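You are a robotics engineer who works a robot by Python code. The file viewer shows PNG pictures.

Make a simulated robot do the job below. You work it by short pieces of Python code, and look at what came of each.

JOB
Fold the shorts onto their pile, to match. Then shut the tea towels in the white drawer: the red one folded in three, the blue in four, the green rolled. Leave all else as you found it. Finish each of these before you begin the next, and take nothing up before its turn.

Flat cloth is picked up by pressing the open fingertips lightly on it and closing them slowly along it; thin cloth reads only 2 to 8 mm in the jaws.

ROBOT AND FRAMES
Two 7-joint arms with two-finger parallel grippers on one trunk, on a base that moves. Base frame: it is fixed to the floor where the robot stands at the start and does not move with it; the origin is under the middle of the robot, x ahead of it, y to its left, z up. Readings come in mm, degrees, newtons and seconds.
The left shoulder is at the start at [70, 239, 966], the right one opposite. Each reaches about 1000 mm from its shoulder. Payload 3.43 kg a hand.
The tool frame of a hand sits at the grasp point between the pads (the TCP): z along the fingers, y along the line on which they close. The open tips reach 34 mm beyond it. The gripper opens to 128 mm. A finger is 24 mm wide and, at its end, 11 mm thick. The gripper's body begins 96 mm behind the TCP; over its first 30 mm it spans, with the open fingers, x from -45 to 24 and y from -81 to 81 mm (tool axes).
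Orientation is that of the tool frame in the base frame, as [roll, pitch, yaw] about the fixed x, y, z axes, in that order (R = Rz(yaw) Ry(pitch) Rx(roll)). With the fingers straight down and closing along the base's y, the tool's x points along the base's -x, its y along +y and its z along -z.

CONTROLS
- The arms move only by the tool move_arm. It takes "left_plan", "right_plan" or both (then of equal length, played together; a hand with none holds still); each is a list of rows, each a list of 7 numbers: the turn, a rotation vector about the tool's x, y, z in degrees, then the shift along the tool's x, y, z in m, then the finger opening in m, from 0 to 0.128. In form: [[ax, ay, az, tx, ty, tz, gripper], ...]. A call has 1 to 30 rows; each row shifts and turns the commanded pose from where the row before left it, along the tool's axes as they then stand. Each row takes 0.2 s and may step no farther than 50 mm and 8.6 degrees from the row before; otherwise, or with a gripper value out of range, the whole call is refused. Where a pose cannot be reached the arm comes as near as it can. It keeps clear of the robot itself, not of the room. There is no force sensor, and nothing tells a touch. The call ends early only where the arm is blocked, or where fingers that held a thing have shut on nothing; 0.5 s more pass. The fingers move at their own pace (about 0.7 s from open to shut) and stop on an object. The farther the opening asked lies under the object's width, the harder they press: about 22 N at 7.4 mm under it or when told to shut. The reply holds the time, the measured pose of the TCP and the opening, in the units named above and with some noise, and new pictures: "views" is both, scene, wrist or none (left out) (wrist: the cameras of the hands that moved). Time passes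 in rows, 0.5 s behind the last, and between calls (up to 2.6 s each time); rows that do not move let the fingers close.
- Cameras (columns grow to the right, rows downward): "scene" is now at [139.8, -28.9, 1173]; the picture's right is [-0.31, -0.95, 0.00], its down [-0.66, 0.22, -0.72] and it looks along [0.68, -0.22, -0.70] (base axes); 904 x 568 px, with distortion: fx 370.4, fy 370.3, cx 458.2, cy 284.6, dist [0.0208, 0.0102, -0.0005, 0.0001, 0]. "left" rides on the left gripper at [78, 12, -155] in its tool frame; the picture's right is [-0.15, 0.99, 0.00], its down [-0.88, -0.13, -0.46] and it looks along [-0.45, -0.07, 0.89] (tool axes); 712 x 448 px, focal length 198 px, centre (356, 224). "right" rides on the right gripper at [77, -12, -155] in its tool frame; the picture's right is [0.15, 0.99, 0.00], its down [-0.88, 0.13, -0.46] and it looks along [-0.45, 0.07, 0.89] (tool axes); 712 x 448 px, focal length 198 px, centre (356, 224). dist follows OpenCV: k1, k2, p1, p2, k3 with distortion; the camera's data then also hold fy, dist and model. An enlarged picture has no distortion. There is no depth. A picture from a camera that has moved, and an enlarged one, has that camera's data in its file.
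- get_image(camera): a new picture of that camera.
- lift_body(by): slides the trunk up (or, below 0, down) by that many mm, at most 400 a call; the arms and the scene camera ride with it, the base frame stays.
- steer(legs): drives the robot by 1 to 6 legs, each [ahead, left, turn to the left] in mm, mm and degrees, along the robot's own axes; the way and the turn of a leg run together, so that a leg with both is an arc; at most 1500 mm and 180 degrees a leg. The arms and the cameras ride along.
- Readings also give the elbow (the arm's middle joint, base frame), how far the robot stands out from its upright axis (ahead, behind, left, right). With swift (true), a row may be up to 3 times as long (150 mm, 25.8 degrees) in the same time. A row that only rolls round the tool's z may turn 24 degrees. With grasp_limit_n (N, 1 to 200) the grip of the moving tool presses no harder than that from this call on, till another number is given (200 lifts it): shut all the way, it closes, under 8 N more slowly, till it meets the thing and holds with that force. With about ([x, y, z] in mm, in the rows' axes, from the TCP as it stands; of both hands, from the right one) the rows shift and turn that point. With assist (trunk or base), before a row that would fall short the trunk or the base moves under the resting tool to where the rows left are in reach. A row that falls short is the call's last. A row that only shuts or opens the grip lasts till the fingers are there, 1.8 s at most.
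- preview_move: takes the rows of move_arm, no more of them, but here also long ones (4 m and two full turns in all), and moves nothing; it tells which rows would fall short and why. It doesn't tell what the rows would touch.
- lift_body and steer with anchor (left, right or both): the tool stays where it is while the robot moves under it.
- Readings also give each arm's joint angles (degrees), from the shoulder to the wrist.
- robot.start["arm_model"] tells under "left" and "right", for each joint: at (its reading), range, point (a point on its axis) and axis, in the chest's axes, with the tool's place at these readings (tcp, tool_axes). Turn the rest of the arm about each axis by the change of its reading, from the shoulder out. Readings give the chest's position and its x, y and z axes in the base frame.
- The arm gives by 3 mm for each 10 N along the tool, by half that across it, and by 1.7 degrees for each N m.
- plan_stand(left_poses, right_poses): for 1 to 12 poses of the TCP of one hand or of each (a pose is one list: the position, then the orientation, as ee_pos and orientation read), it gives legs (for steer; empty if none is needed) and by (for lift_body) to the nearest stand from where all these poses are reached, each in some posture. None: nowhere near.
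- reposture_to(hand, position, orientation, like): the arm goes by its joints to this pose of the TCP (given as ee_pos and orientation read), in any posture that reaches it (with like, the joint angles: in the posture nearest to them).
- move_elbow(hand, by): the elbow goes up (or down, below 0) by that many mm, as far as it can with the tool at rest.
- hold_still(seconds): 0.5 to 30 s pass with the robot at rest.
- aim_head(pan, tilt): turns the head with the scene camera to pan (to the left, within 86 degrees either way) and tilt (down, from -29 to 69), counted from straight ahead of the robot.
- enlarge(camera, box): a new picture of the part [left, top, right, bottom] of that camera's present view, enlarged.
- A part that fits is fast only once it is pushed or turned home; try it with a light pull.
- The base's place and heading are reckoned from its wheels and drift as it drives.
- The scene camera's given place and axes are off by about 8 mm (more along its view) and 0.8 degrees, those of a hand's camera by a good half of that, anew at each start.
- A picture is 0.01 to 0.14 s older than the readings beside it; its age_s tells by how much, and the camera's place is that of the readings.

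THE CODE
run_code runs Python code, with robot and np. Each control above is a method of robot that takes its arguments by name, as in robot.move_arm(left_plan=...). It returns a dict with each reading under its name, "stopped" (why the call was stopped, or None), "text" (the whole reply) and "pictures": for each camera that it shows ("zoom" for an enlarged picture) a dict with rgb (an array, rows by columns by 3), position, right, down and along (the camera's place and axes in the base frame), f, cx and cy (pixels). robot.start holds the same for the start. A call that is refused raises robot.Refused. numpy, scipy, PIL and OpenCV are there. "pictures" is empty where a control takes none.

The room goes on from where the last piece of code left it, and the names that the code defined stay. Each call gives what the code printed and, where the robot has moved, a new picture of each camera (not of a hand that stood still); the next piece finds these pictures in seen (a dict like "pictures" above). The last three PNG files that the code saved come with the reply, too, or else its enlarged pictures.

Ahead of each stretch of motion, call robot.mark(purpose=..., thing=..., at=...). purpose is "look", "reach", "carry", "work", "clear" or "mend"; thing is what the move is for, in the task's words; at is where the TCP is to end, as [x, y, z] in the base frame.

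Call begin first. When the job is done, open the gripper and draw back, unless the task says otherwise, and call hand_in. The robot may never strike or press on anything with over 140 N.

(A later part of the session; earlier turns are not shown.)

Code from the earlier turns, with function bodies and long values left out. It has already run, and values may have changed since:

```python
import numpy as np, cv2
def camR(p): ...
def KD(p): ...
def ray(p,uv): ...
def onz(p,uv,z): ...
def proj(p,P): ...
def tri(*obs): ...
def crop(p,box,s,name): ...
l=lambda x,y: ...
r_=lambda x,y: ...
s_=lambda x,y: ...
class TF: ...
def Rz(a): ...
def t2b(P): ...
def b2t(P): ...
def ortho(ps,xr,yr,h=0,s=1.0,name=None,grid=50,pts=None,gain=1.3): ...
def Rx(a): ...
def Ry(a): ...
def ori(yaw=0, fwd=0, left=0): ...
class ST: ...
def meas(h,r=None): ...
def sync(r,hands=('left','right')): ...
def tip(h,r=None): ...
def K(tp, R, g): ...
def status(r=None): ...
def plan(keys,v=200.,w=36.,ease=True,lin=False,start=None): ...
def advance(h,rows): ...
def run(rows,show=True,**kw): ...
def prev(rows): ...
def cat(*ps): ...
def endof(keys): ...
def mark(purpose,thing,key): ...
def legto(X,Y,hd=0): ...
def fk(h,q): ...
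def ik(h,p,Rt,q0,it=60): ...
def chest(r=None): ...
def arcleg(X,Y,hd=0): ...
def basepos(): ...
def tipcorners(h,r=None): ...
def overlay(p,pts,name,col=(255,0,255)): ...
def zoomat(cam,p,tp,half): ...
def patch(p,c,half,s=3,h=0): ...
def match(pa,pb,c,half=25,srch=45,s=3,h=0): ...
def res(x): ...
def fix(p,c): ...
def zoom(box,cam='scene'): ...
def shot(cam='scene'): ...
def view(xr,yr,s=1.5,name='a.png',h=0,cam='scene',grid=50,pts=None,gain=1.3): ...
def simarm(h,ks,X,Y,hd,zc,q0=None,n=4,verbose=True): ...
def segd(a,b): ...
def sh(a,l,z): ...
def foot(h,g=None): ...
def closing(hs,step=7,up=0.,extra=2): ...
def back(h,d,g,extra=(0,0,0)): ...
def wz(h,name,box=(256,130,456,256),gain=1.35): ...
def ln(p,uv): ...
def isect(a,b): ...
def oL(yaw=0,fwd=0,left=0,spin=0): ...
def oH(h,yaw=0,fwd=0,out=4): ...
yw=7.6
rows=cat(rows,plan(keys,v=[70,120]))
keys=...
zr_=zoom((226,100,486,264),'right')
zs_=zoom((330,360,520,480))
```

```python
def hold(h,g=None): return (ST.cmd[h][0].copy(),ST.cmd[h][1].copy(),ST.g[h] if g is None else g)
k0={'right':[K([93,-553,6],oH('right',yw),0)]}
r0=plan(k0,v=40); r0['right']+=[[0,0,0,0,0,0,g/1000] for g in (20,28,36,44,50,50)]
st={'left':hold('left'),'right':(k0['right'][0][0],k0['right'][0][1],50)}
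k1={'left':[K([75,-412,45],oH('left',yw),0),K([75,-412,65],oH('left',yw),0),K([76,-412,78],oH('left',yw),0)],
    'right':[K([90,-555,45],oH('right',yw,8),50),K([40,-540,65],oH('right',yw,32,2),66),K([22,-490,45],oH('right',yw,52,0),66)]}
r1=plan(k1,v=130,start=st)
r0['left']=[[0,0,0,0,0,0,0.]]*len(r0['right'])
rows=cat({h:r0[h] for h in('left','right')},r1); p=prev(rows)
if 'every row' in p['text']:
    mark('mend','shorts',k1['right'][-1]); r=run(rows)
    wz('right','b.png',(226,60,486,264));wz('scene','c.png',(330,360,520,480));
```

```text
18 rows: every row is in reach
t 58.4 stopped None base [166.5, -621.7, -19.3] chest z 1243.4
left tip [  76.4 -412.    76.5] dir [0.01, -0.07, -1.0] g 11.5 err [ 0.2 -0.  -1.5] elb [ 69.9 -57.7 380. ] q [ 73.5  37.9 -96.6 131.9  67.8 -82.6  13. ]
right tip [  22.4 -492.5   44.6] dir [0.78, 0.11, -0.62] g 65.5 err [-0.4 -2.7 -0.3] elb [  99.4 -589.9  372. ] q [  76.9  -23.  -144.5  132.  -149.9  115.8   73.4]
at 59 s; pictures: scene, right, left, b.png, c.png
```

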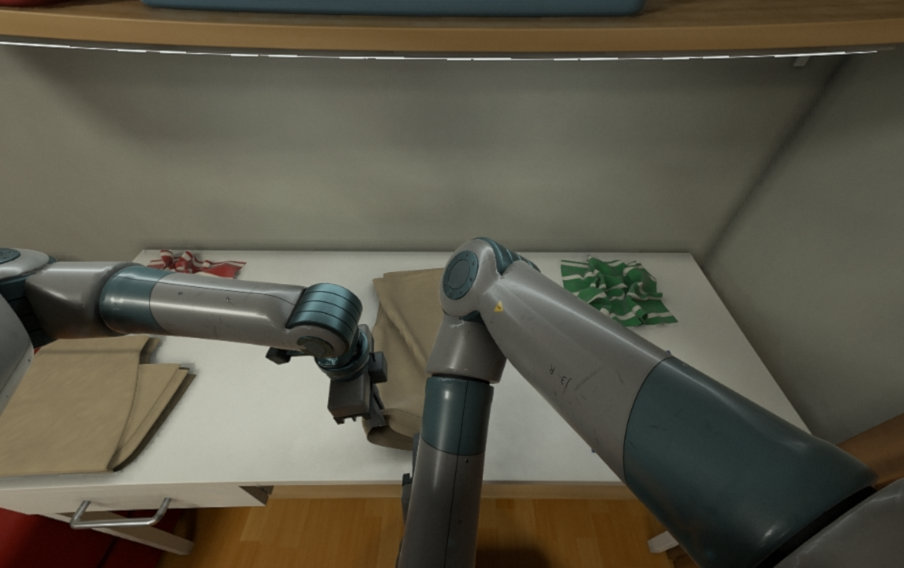

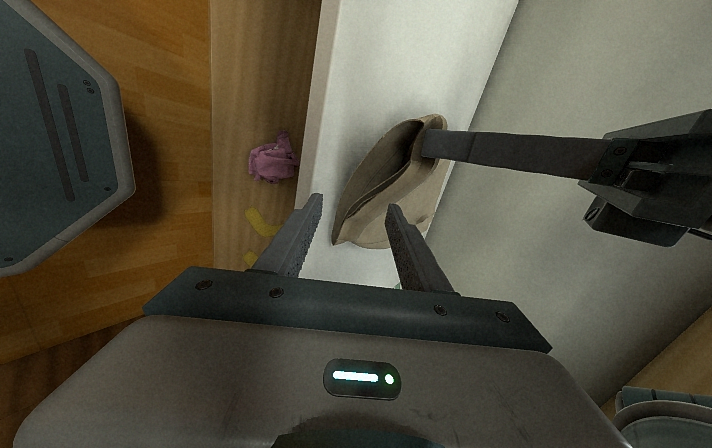

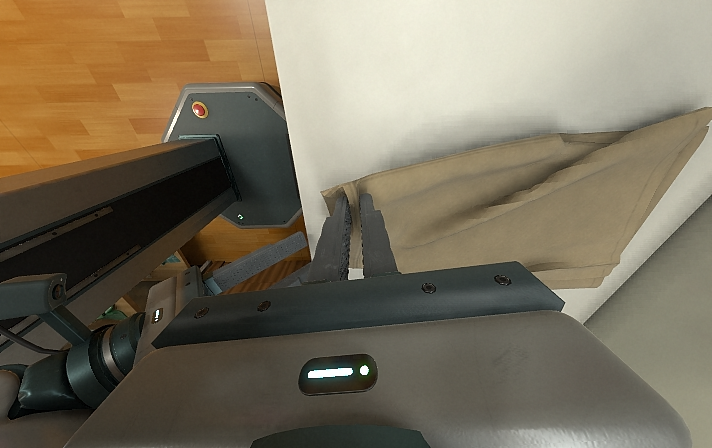

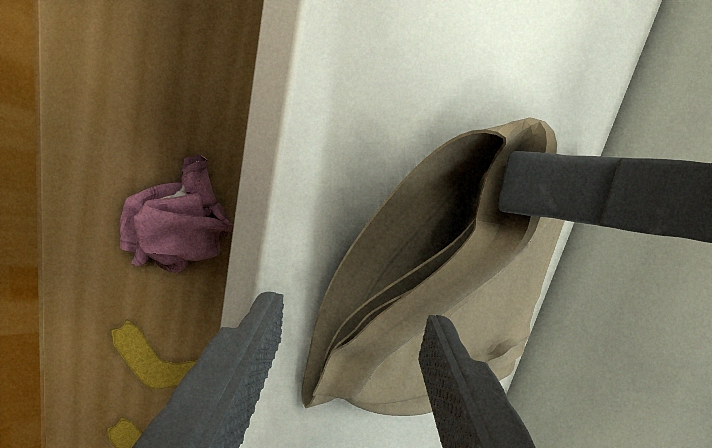

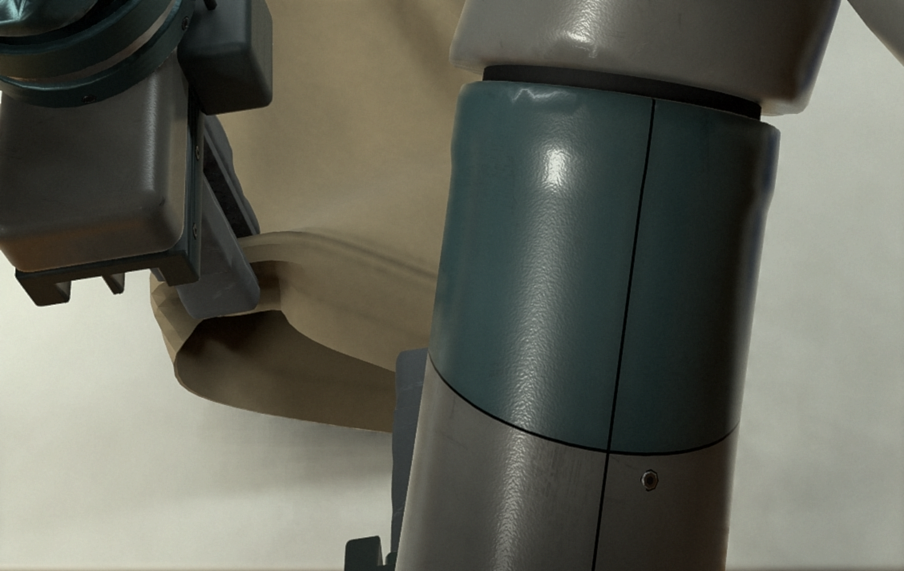

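```python
zr_=zoom((226,60,486,264),'right'); zs_=zoom((330,360,520,480))
def curve3(pa,ca,pb,cb):
    cb=np.array(cb,float); pts=np.concatenate([np.linspace(cb[i],cb[i+1],30) for i in range(len(cb)-1)])
    for u in ca:
        best=min(((tri((pa,u),(pb,tuple(w))),w) for w in pts),key=lambda t:t[0][1][0]); print(u,b2t(best[0][0]),best[0][1],best[1])
curve3(zs_,[(180,380),(220,403),(280,417),(340,426),(390,432)],zr_,[(305,405),(312,330),(338,262),(385,190),(430,148),(480,130),(503,137)])
curve3(zs_,[(290,325),(340,350),(392,368)],zr_,[(315,395),(335,345),(400,290),(465,235),(480,190)])
print([b2t(onz(zr_,(305,405),TF.z+h)) for h in (2,8)])
print(np.array(foot('right')))
```

```text
(180, 380) [  34.5 -403.8   82. ] [0.3, 0.3] [503. 137.]
(220, 403) [  38.7 -411.5   49.8] [0.1, 0.1] [430. 148.]
(280, 417) [  40.3 -430.7   32. ] [0.2, 0.2] [386.6 188.6]
(340, 426) [  40.8 -451.2   22.1] [0.1, 0.1] [360.7 227.2]
(390, 432) [  41.9 -468.6   13.4] [0.3, 0.3] [341.2 257. ]
(290, 325) [  59.  -436.4   68.9] [0.1, 0.1] [469.1 222.6]
(340, 350) [  52.6 -454.1   62.7] [0.1, 0.1] [440.3 255.9]
(392, 368) [  51.1 -471.8   50.2] [0.1, 0.1] [406.7 284.3]
[array([  53.9, -565.5,    2. ]), array([  46.2, -560.5,    8. ])]
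[[   3.3 -506.3   18.1]
 [   0.2 -484.5   18.1]
 [  -2.9 -507.2   10.2]
 [  -5.9 -485.4   10.2]
 [  44.6 -500.6   71.1]
 [  41.6 -478.8   71.1]
 [  50.7 -499.7   79. ]
 [  47.7 -477.9   79. ]]
at 59 s; pictures: 208_zoom.png, 209_zoom.png
```

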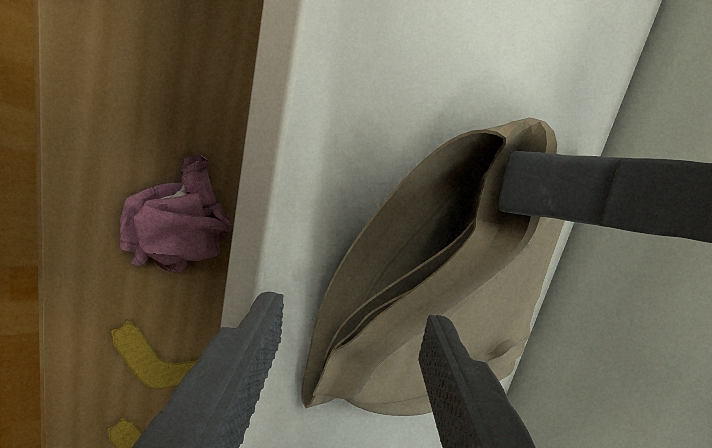

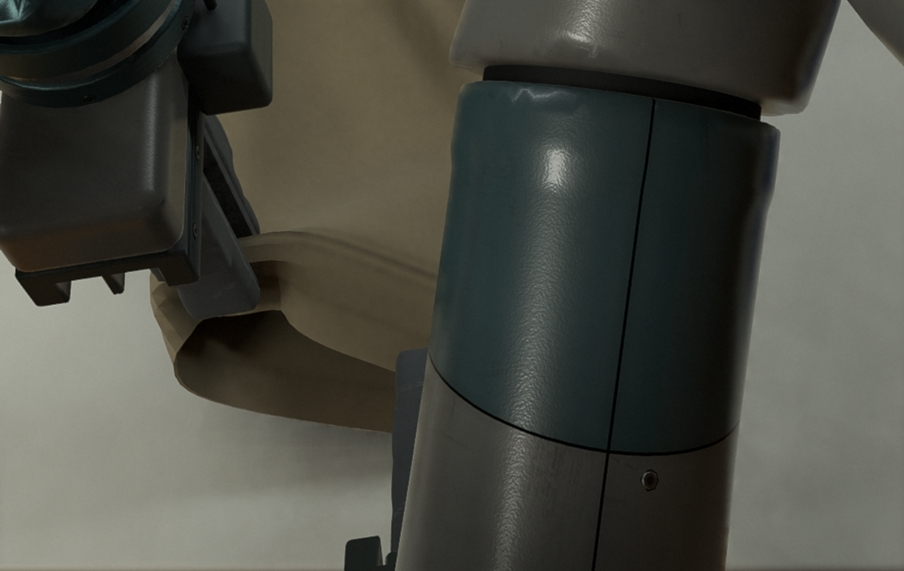

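```python
keys={'left':[K([77,-414,104],oH('left',yw),0)],'right':[K([38,-474,45],oH('right',18,52,0),90)]}
rows=plan(keys,v=70,w=20); p=prev(rows)
if 'every row' in p['text']:
    mark('mend','shorts',keys['right'][-1]); r=run(rows)
    zr_=wz('right','b.png',(226,60,486,264));zs_=wz('scene','c.png',(330,360,520,480)); print(np.array(foot('right')))
```

```text
4 rows: every row is in reach
t 60.1 stopped None base [166.2, -621.7, -19.3] chest z 1243.1
left tip [  75.8 -413.9  103.2] dir [0.01, -0.07, -1.0] g 11.5 err [-1.2  0.6 -0.8] elb [ 74.3 -58.3 396. ] q [ 76.   37.9 -94.9 133.2  71.4 -83.9  13.7]
right tip [  29.7 -480.2   43.8] dir [0.72, 0.23, -0.65] g 92.0 err [-8.8 -3.   0.1] elb [ 117.  -621.9  385. ] q [  79.3  -18.3 -144.4  134.3 -159.6  109.1   61.8]
[[   4.1 -500.5    8.3]
 [  -2.7 -479.5    8.1]
 [  -2.1 -502.5    0.7]
 [  -8.9 -481.6    0.5]
 [  62.2 -480.8   79.6]
 [  55.3 -459.9   79.4]
 [  68.4 -478.7   87.1]
 [  61.5 -457.8   86.9]]
at 60 s; pictures: scene, right, left, b.png, c.png
```

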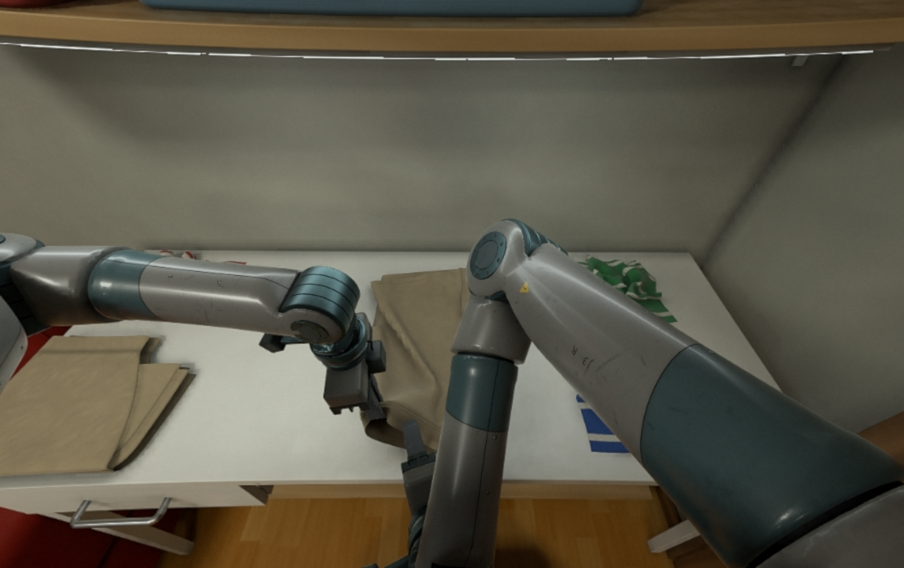

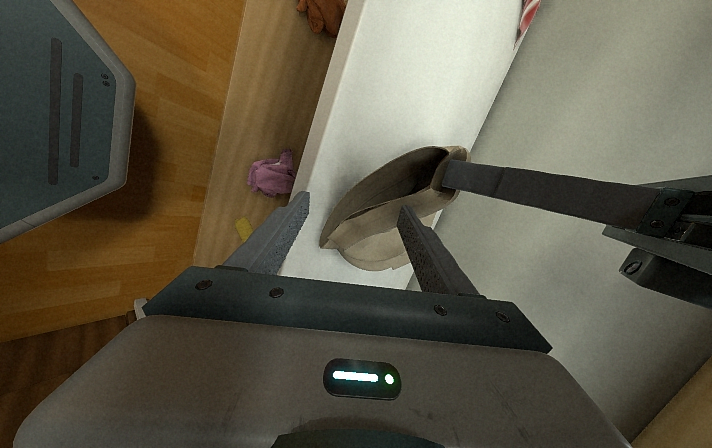

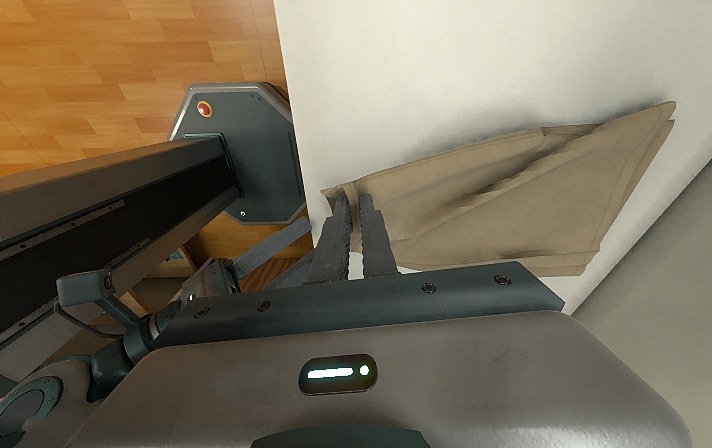

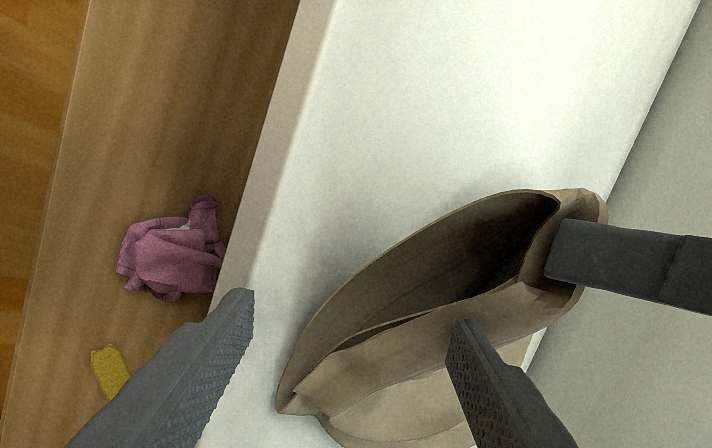

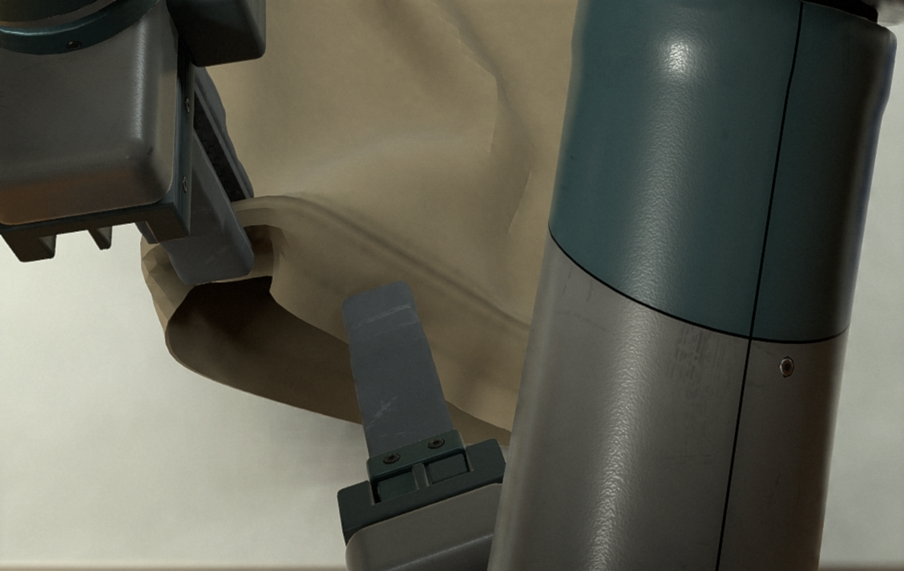

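```python
keys={'right':[K([27,-478,48.5],oH('right',18,52,0),90),K([45,-470,48],oH('right',18,52,0),90)]}
r=run(plan(keys,v=30))
zr_=wz('right','b.png',(226,60,486,264));zs_=wz('scene','c.png',(330,360,520,480)); print(np.array(foot('right')))
```

```text
t 61.9 stopped None base [166.4, -621.7, -19.3] chest z 1242.9
left tip [  76.8 -413.4  102.9] dir [0.01, -0.07, -1.0] g 11.5 err [-0.1  0.8 -1.1] elb [ 74.3 -58.3 396. ] q [ 76.   37.8 -94.9 133.4  71.3 -84.   13.9]
right tip [  44.5 -471.5   47. ] dir [0.75, 0.24, -0.62] g 89.6 err [-0.9 -1.3 -0.8] elb [ 121.3 -637.3  375. ] q [  78.   -16.  -143.   132.9 -163.1  110.3   58. ]
[[  20.9 -490.8   11.1]
 [  14.1 -469.9   11.1]
 [  15.1 -492.7    3.2]
 [   8.2 -471.8    3.2]
 [  74.9 -473.2   83. ]
 [  68.1 -452.3   83. ]
 [  80.8 -471.2   90.8]
 [  74.  -450.3   90.8]]
at 62 s; pictures: scene, right, b.png, c.png
```

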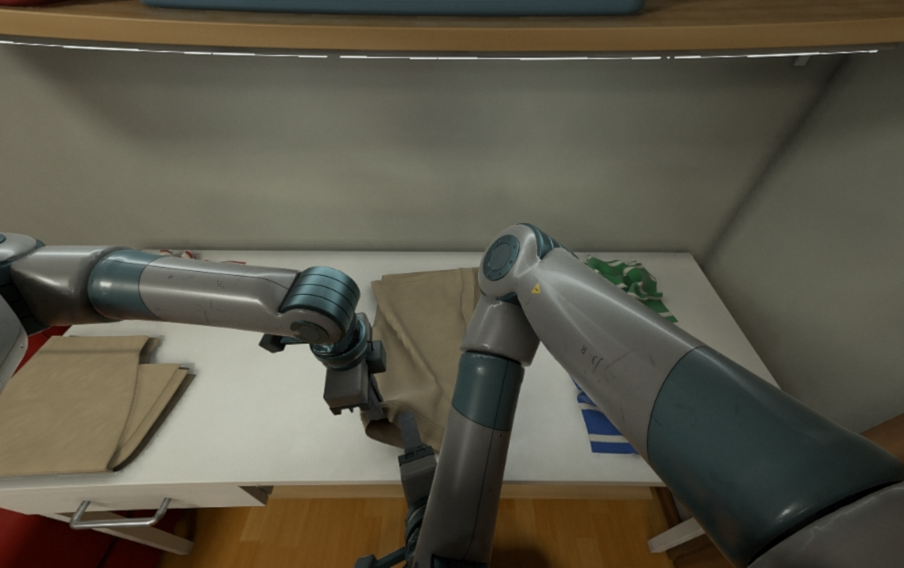

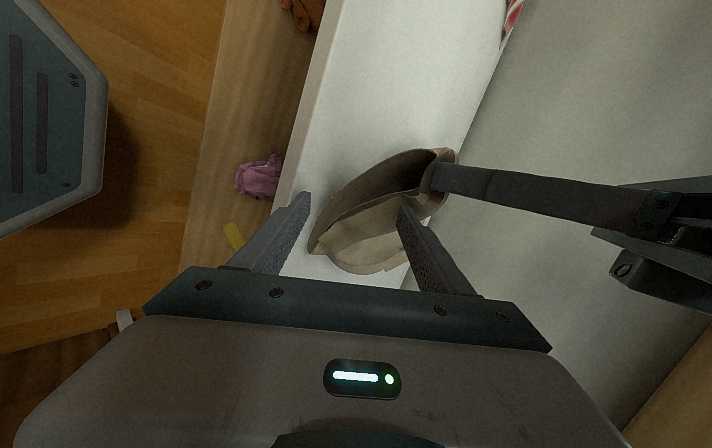

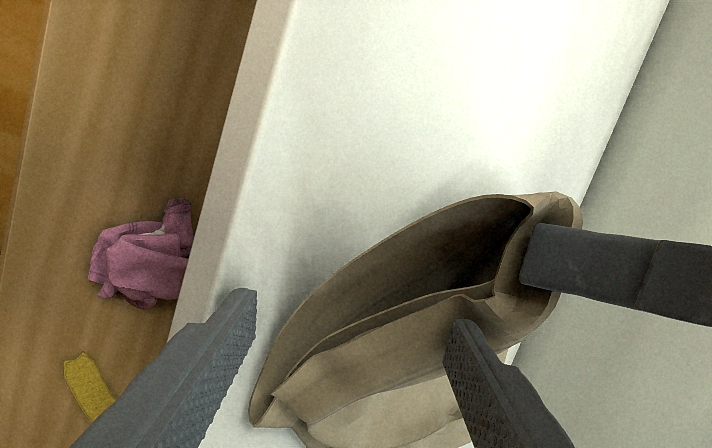

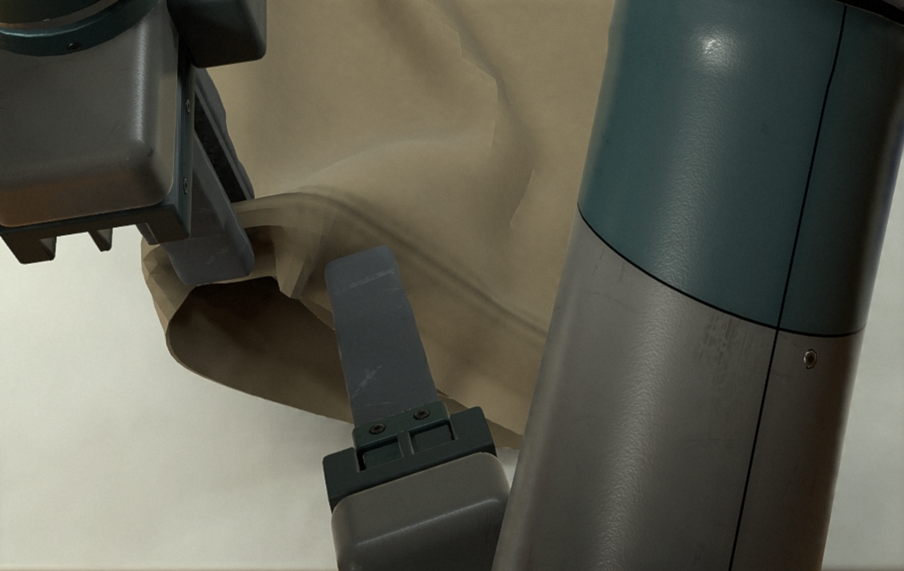

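```python
curve3(zs_,[(172,355),(220,382),(280,402),(350,422),(505,447)],zr_,[(250,425),(254,385),(275,335),(305,297),(345,265),(400,232),(450,207),(490,196),(530,205)])
print([b2t(onz(zr_,(252,427),TF.z+h)) for h in (2,8)],[b2t(onz(zr_,(296,428),TF.z+h)) for h in (5,12)])
```

```text
(172, 355) [  33.7 -405.9  105.6] [0.7, 0.7] [527.2 204.4]
(220, 382) [  37.5 -415.4   72.2] [0.0, 0.0] [439.7 212.2]
(280, 402) [  38.8 -433.2   50.7] [0.1, 0.1] [382.9 242.2]
(350, 422) [  40.2 -456.    27.6] [0.2, 0.2] [328.4 278.2]
(505, 447) [  39.7 -511.6    4.5] [0.2, 0.2] [262. 366.]
[array([  49.9, -550. ,    2. ]), array([  43.1, -546. ,    8. ])] [array([  86.5, -553.8,    5. ]), array([  76.7, -548.9,   12. ])]
at 62 s; pictures: none, as the robot has not moved
```

```python
src10=r'''
def KL_(xy,R,g,clear=2.,side=-1):
    # key from the place of the lower finger's pad tip; its lowest corner is `clear` above the table
    c=[R@np.array([sx*11,side*(g/2+t),0]) for sx in(-1,1) for t in (1,11)]
    z=clear-min(q[2] for q in c); off=R@np.array([0,side*g/2,0])
    return K([xy[0]-off[0],xy[1]-off[1],z],R,g)
'''
open('h.py','a').write(src10); exec(src10)
Ra=oL(16,52,0,-104); Rb=oL(14,50,0,-96)
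keys={'right':[KL_((30,-466),Ra,90,2.8),KL_((72,-462),Ra,90,2.8)]}
rows=plan(keys,v=50,w=25); p=prev(rows)
if 'every row' in p['text']:
    mark('mend','shorts',keys['right'][-1]); r=run(rows)
    zr_=wz('right','b.png',(226,60,486,264));zs_=wz('scene','c.png',(330,360,520,480)); print(np.array(foot('right')))
```

```text
9 rows: every row is in reach
t 64.2 stopped None base [166.4, -621.6, -19.3] chest z 1244.1
left tip [  76.7 -413.5  102.8] dir [0.01, -0.07, -1.0] g 11.2 err [-0.2  0.7 -1.2] elb [ 74.3 -58.3 396. ] q [ 75.9  37.8 -95.  133.3  71.1 -83.9  13.9]
right tip [ 100.2 -466.4   46.7] dir [0.75, 0.22, -0.62] g 89.6 err [-0.8 -1.2 -0.7] elb [ 137.4 -677.2  396. ] q [  80.9  -10.1 -139.2  128.  -163.8  101.8   66.4]
[[  71.8 -474.     9.9]
 [  69.1 -452.6   14.1]
 [  65.3 -473.3    2.3]
 [  62.6 -451.9    6.5]
 [ 131.3 -480.2   79.2]
 [ 128.6 -458.8   83.5]
 [ 137.8 -480.9   86.8]
 [ 135.1 -459.5   91. ]]
at 64 s; pictures: scene, right, b.png, c.png
```

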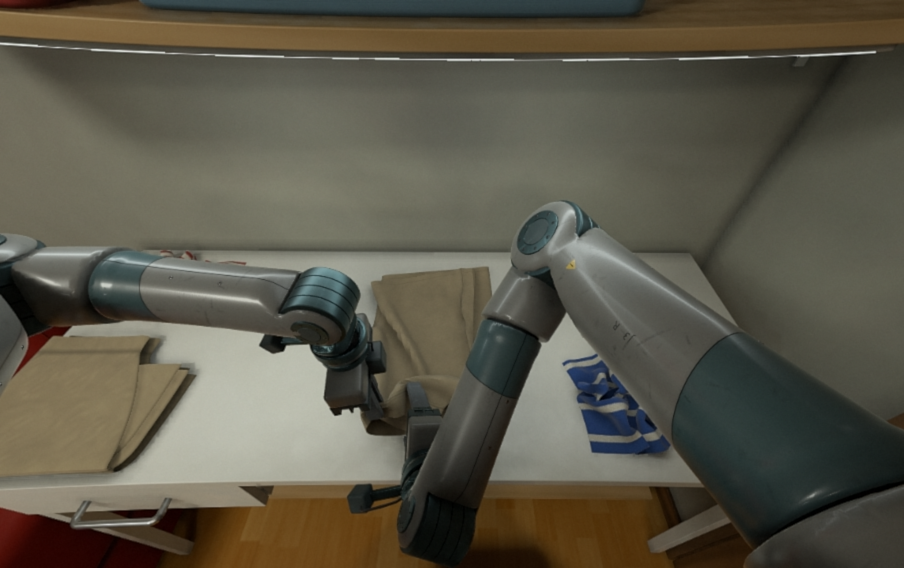

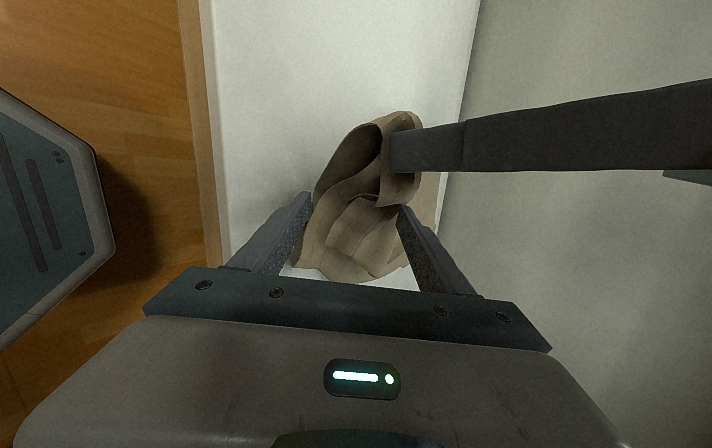

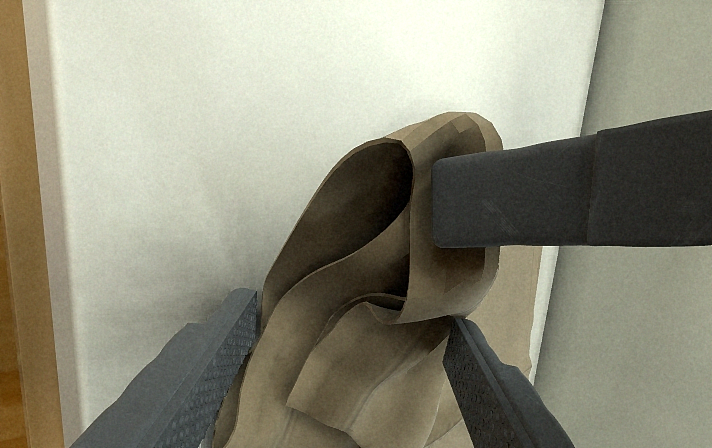

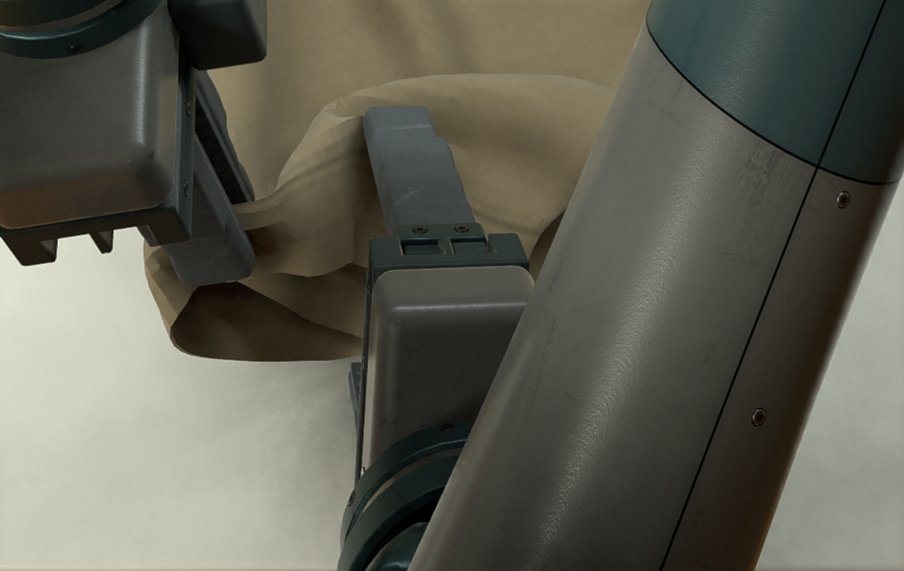

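```python
keys={'left':[K([77,-414,104],oH('left',yw),0),K([70,-412,85],oH('left',yw),0),K([58,-408,45],oH('left',yw),0),K([52,-406,30],oH('left',yw),0)],
      'right':[KL_((25,-472),Ra,90,7),K([22,-520,72],oL(14,46,0,-98),80),K([45,-610,95],oL(10,22,4,-92),60),K([80,-670,100],oH('right',yw,0),52)]}
rows=plan(keys,v=[90,130,160,160]); p=prev(rows)
if 'every row' in p['text']:
    mark('mend','shorts',keys['right'][-1]); r=run(rows)
    zr_=wz('right','b.png',(226,0,586,226));zs_=wz('scene','c.png',(330,330,540,480))
```

```text
13 rows: right hand would fall short: row 7, 8, 9, 10, 11, 12, 13 (row 7: joint 4 at its end (1 is at the shoulder); short by 24.0 mm and 6.0 degrees; another posture of the arm reaches the last pose; with assist the robot looks for a place from which the rows are in reach)
at 64 s; pictures: scene
```

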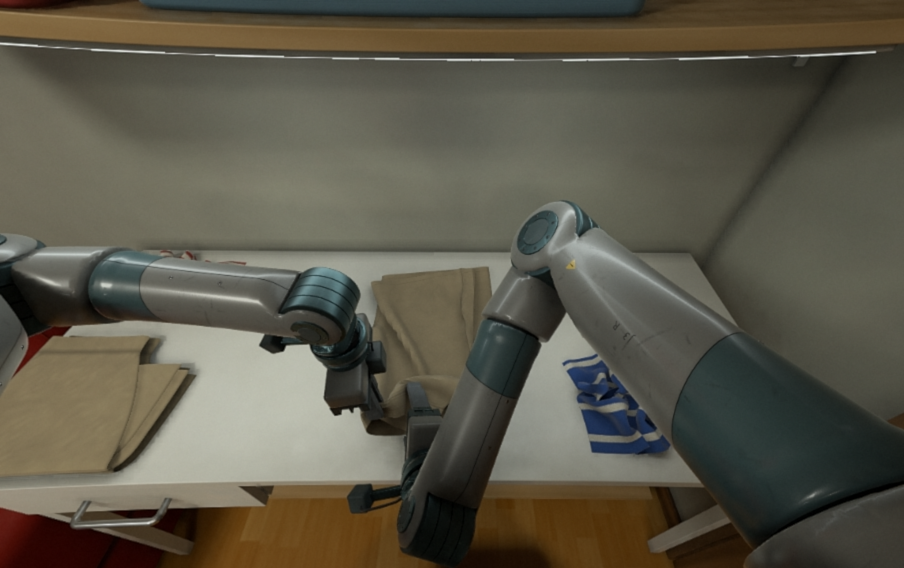

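```python
keys['right']=[KL_((25,-472),Ra,90,7),K([30,-505,80],oL(12,42,0,-98),80),K([70,-570,100],oL(9,17,2,-92),60),K([100,-660,100],oH('right',yw,0),52)]
rows=plan(keys,v=[90,130,160,160]); p=prev(rows)
if 'every row' in p['text']:
    mark('mend','shorts',keys['right'][-1]); r=run(rows)
    zr_=wz('right','b.png',(226,0,586,226));zs_=wz('scene','c.png',(330,330,540,480))
```

```text
13 rows: every row is in reach
t 67.4 stopped None base [166.5, -621.6, -19.3] chest z 1241.9
left tip [  51.7 -406.    29.1] dir [0.01, -0.07, -1.0] g 11.2 err [-0.4  0.2 -0.9] elb [ 54.3 -52.6 346. ] q [ 67.9  38.7 -99.8 132.6  59.8 -81.   14.3]
right tip [ 100.4 -661.3   99.8] dir [-0.01, 0.07, -1.0] g 51.4 err [ 0.  -1.5 -0.2] elb [ 105.3 -975.6  536. ] q [ 100.7   31.7 -124.7  128.7 -101.6   57.6   -0.5]
at 67 s; pictures: scene, right, left, b.png, c.png
```

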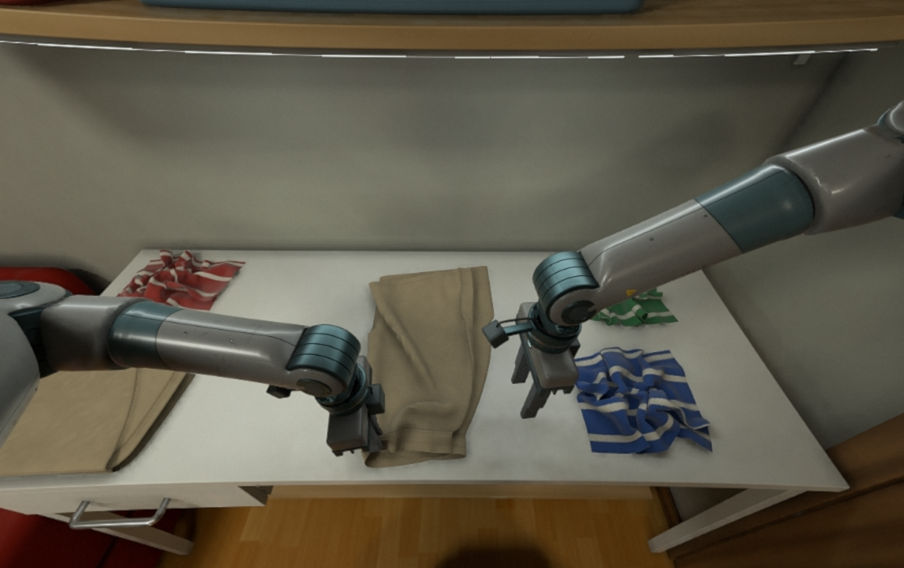

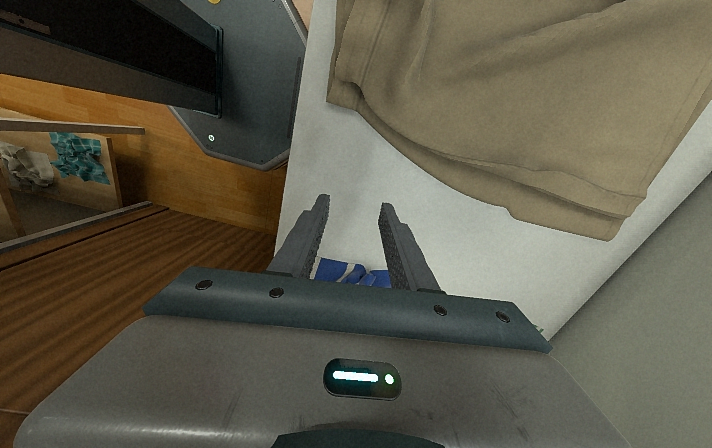

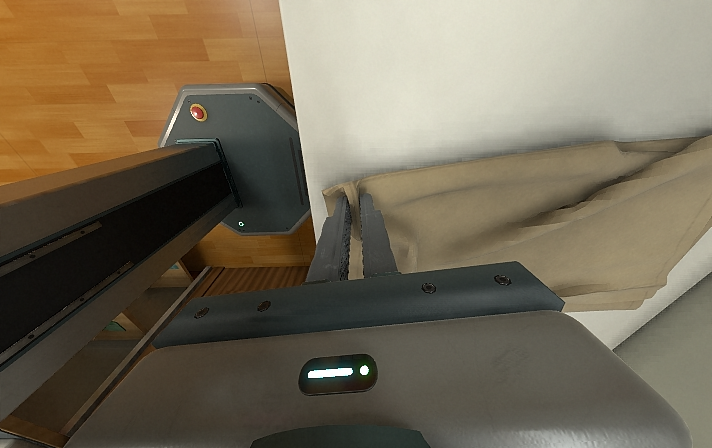

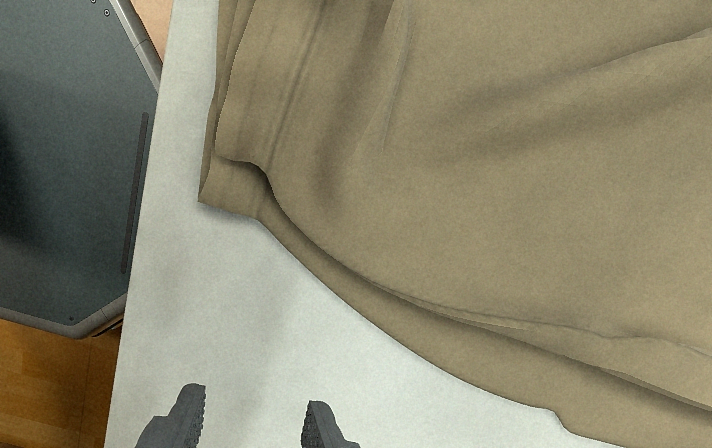

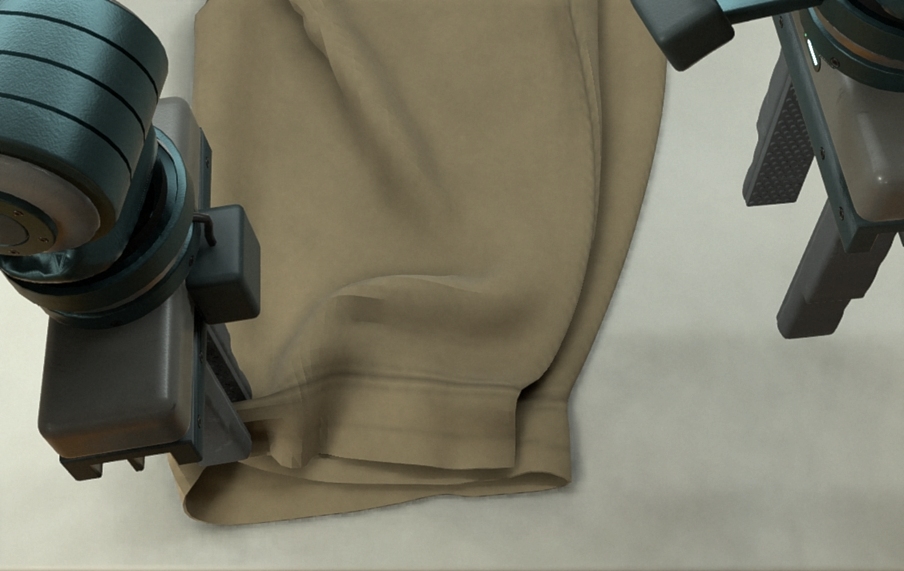

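```python
zs=view((-20,610),(-750,-250),s=1.6,h=5); view((-10,250),(-660,-380),s=2.6,name='b.png',cam='right',h=5,gain=1.4,grid=25);
```

```text
at 67 s; pictures: a.png, b.png
```

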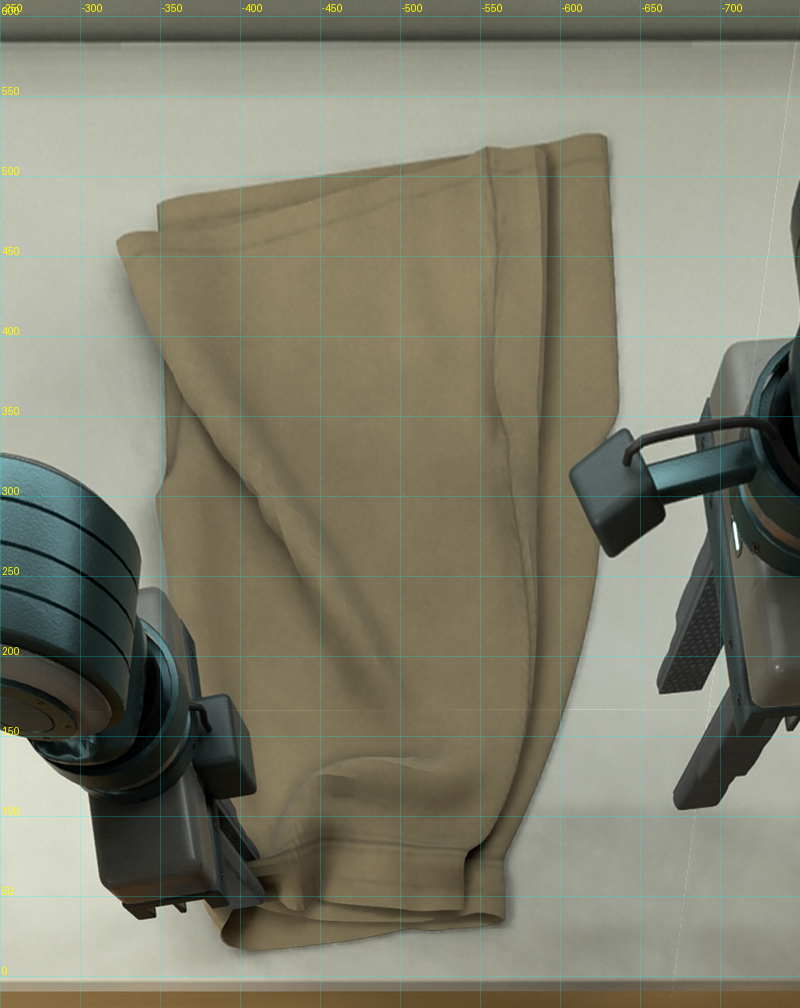

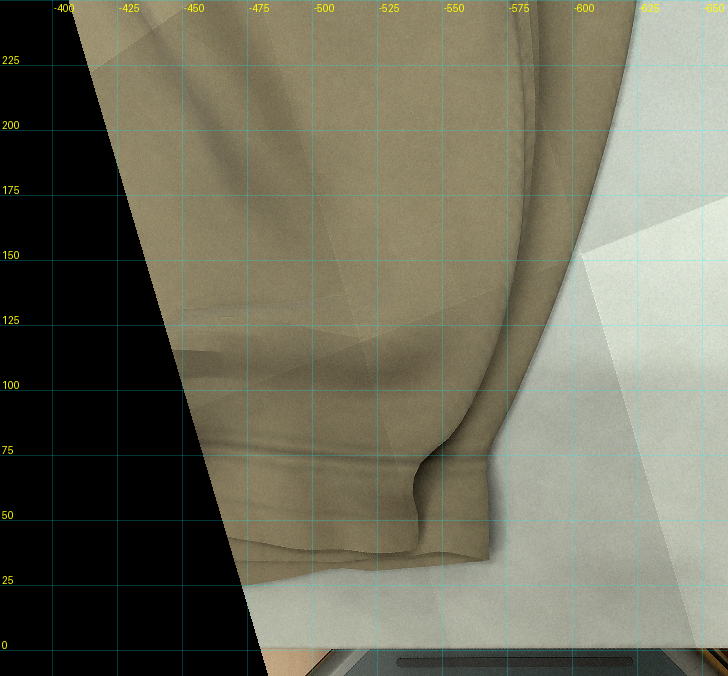

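```python
k0={'left':[K([52,-406,25],oH('left',yw),0),K([52,-406,20],oH('left',yw),0),K([52,-406,4.5],oH('left',yw),0)],
    'right':[K([122,-595,45],oH('right',yw,0,8),0),K([128,-578,18],oH('right',yw,0,9),0),K([128,-578,2.5],oH('right',yw,0,9),0)]}
r0=plan(k0,v=[150,90,35])
r1={'left':[[0,0,0,0,0,0,g/1000] for g in (20,28,36,44,50,50)],'right':[[0,0,0,0,0,0,0.]]*6}
rows=cat(r0,r1); p=prev(rows)
if 'every row' in p['text']:
    mark('work','shorts',k0['right'][-1]); r=run(rows)
    wz('left','a.png');wz('right','b.png');wz('scene','c.png',(340,370,500,480))
```

```text
14 rows: every row is in reach
t 75.4 stopped None base [166.5, -621.6, -19.3] chest z 1247.1
left tip [  51.2 -406.     7.1] dir [0.01, -0.07, -1.0] g 49.3 err [-1.   0.3  2.6] elb [ 48.7 -54.6 335. ] q [  65.3   38.3 -101.1  129.9   56.6  -79.5   13.3]
right tip [ 127.8 -580.     5.2] dir [-0.03, 0.15, -0.99] g 0.0 err [-0.6 -1.8  2.7] elb [ 135.9 -908.8  451. ] q [  87.1   21.9 -123.4  113.  -107.4   51.    -1.2]
at 75 s; pictures: scene, right, left, a.png, b.png, c.png
```

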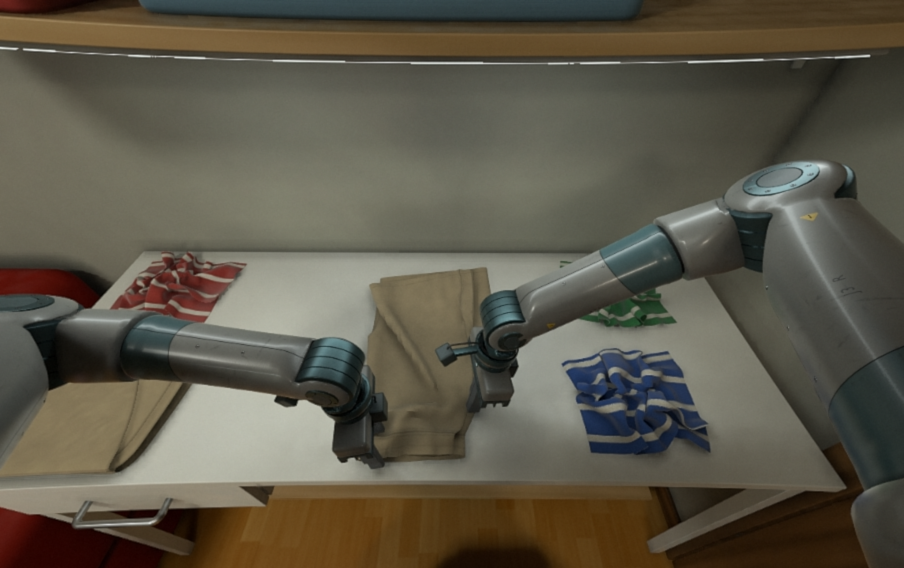

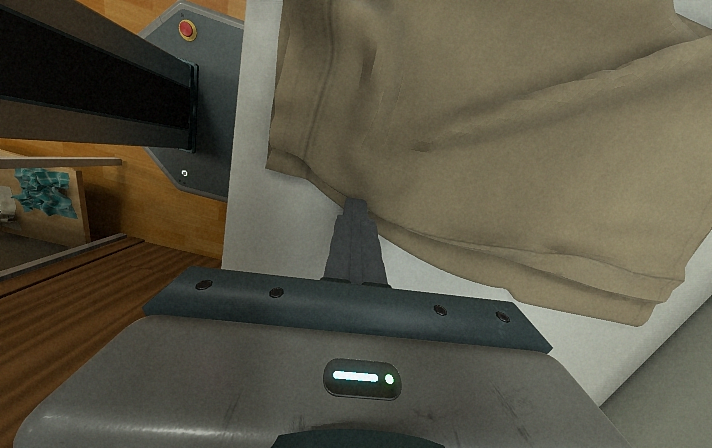

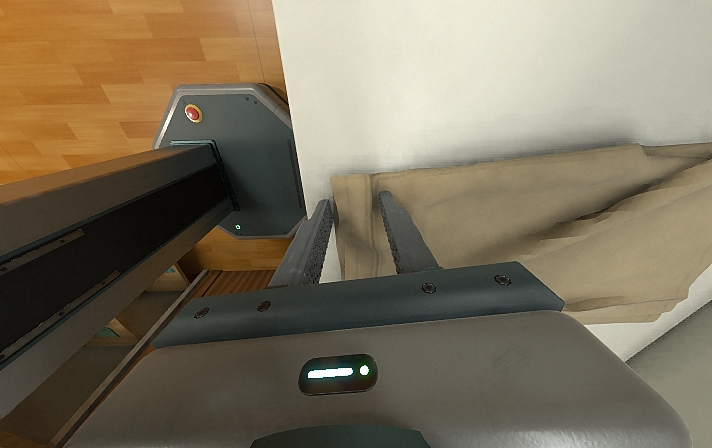

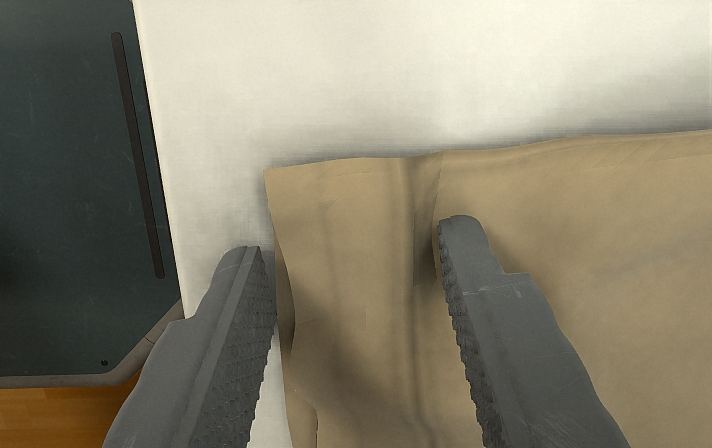

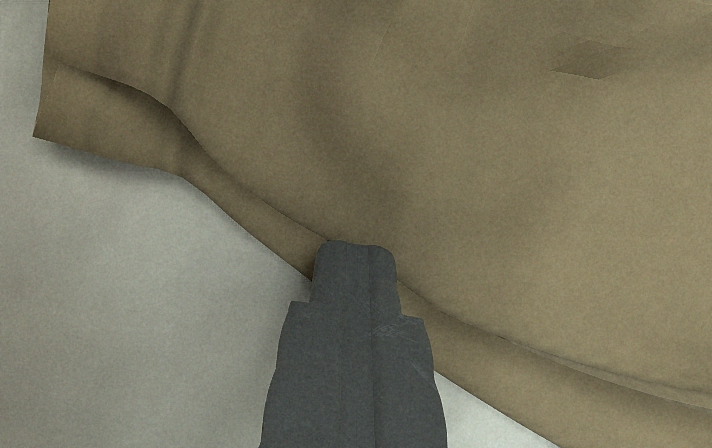

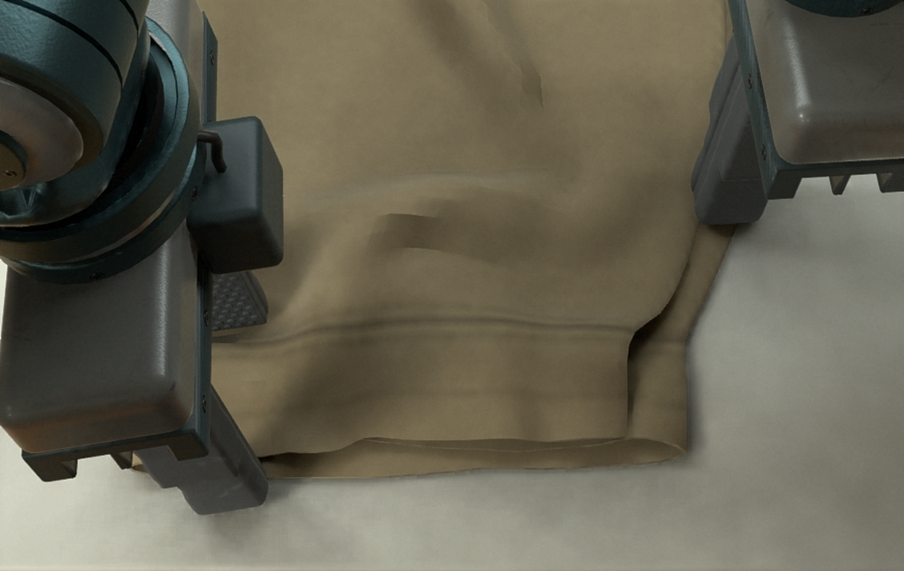

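```python
keys={'left':[K([-19,-404,4.5],oH('left',3),50)],'right':[K([49,-580,2.5],oH('right',3,0,9),0)]}
rows=plan(keys,v=60); p=prev(rows)
if 'every row' in p['text']:
    mark('work','shorts',keys['right'][-1]); r=run(rows)
    wz('left','a.png');wz('right','b.png');wz('scene','c.png',(330,400,510,530))
```

```text
8 rows: every row is in reach
t 77.5 stopped None base [166.4, -621.6, -19.3] chest z 1244.0
left tip [ -16.9 -404.5    7. ] dir [0.02, -0.07, -1.0] g 50.8 err [ 1.4 -1.1  2.5] elb [ 41.1 -57.2 314. ] q [  62.5   37.8 -105.   139.7   49.7  -84.    18.8]
right tip [  51.5 -581.7    5.1] dir [-0.01, 0.16, -0.99] g 0.0 err [ 1.6 -2.5  2.6] elb [ 130.6 -914.8  427. ] q [  84.1   22.9 -123.5  126.2 -121.4   57.    20. ]
at 77 s; pictures: scene, right, left, a.png, b.png, c.png
```

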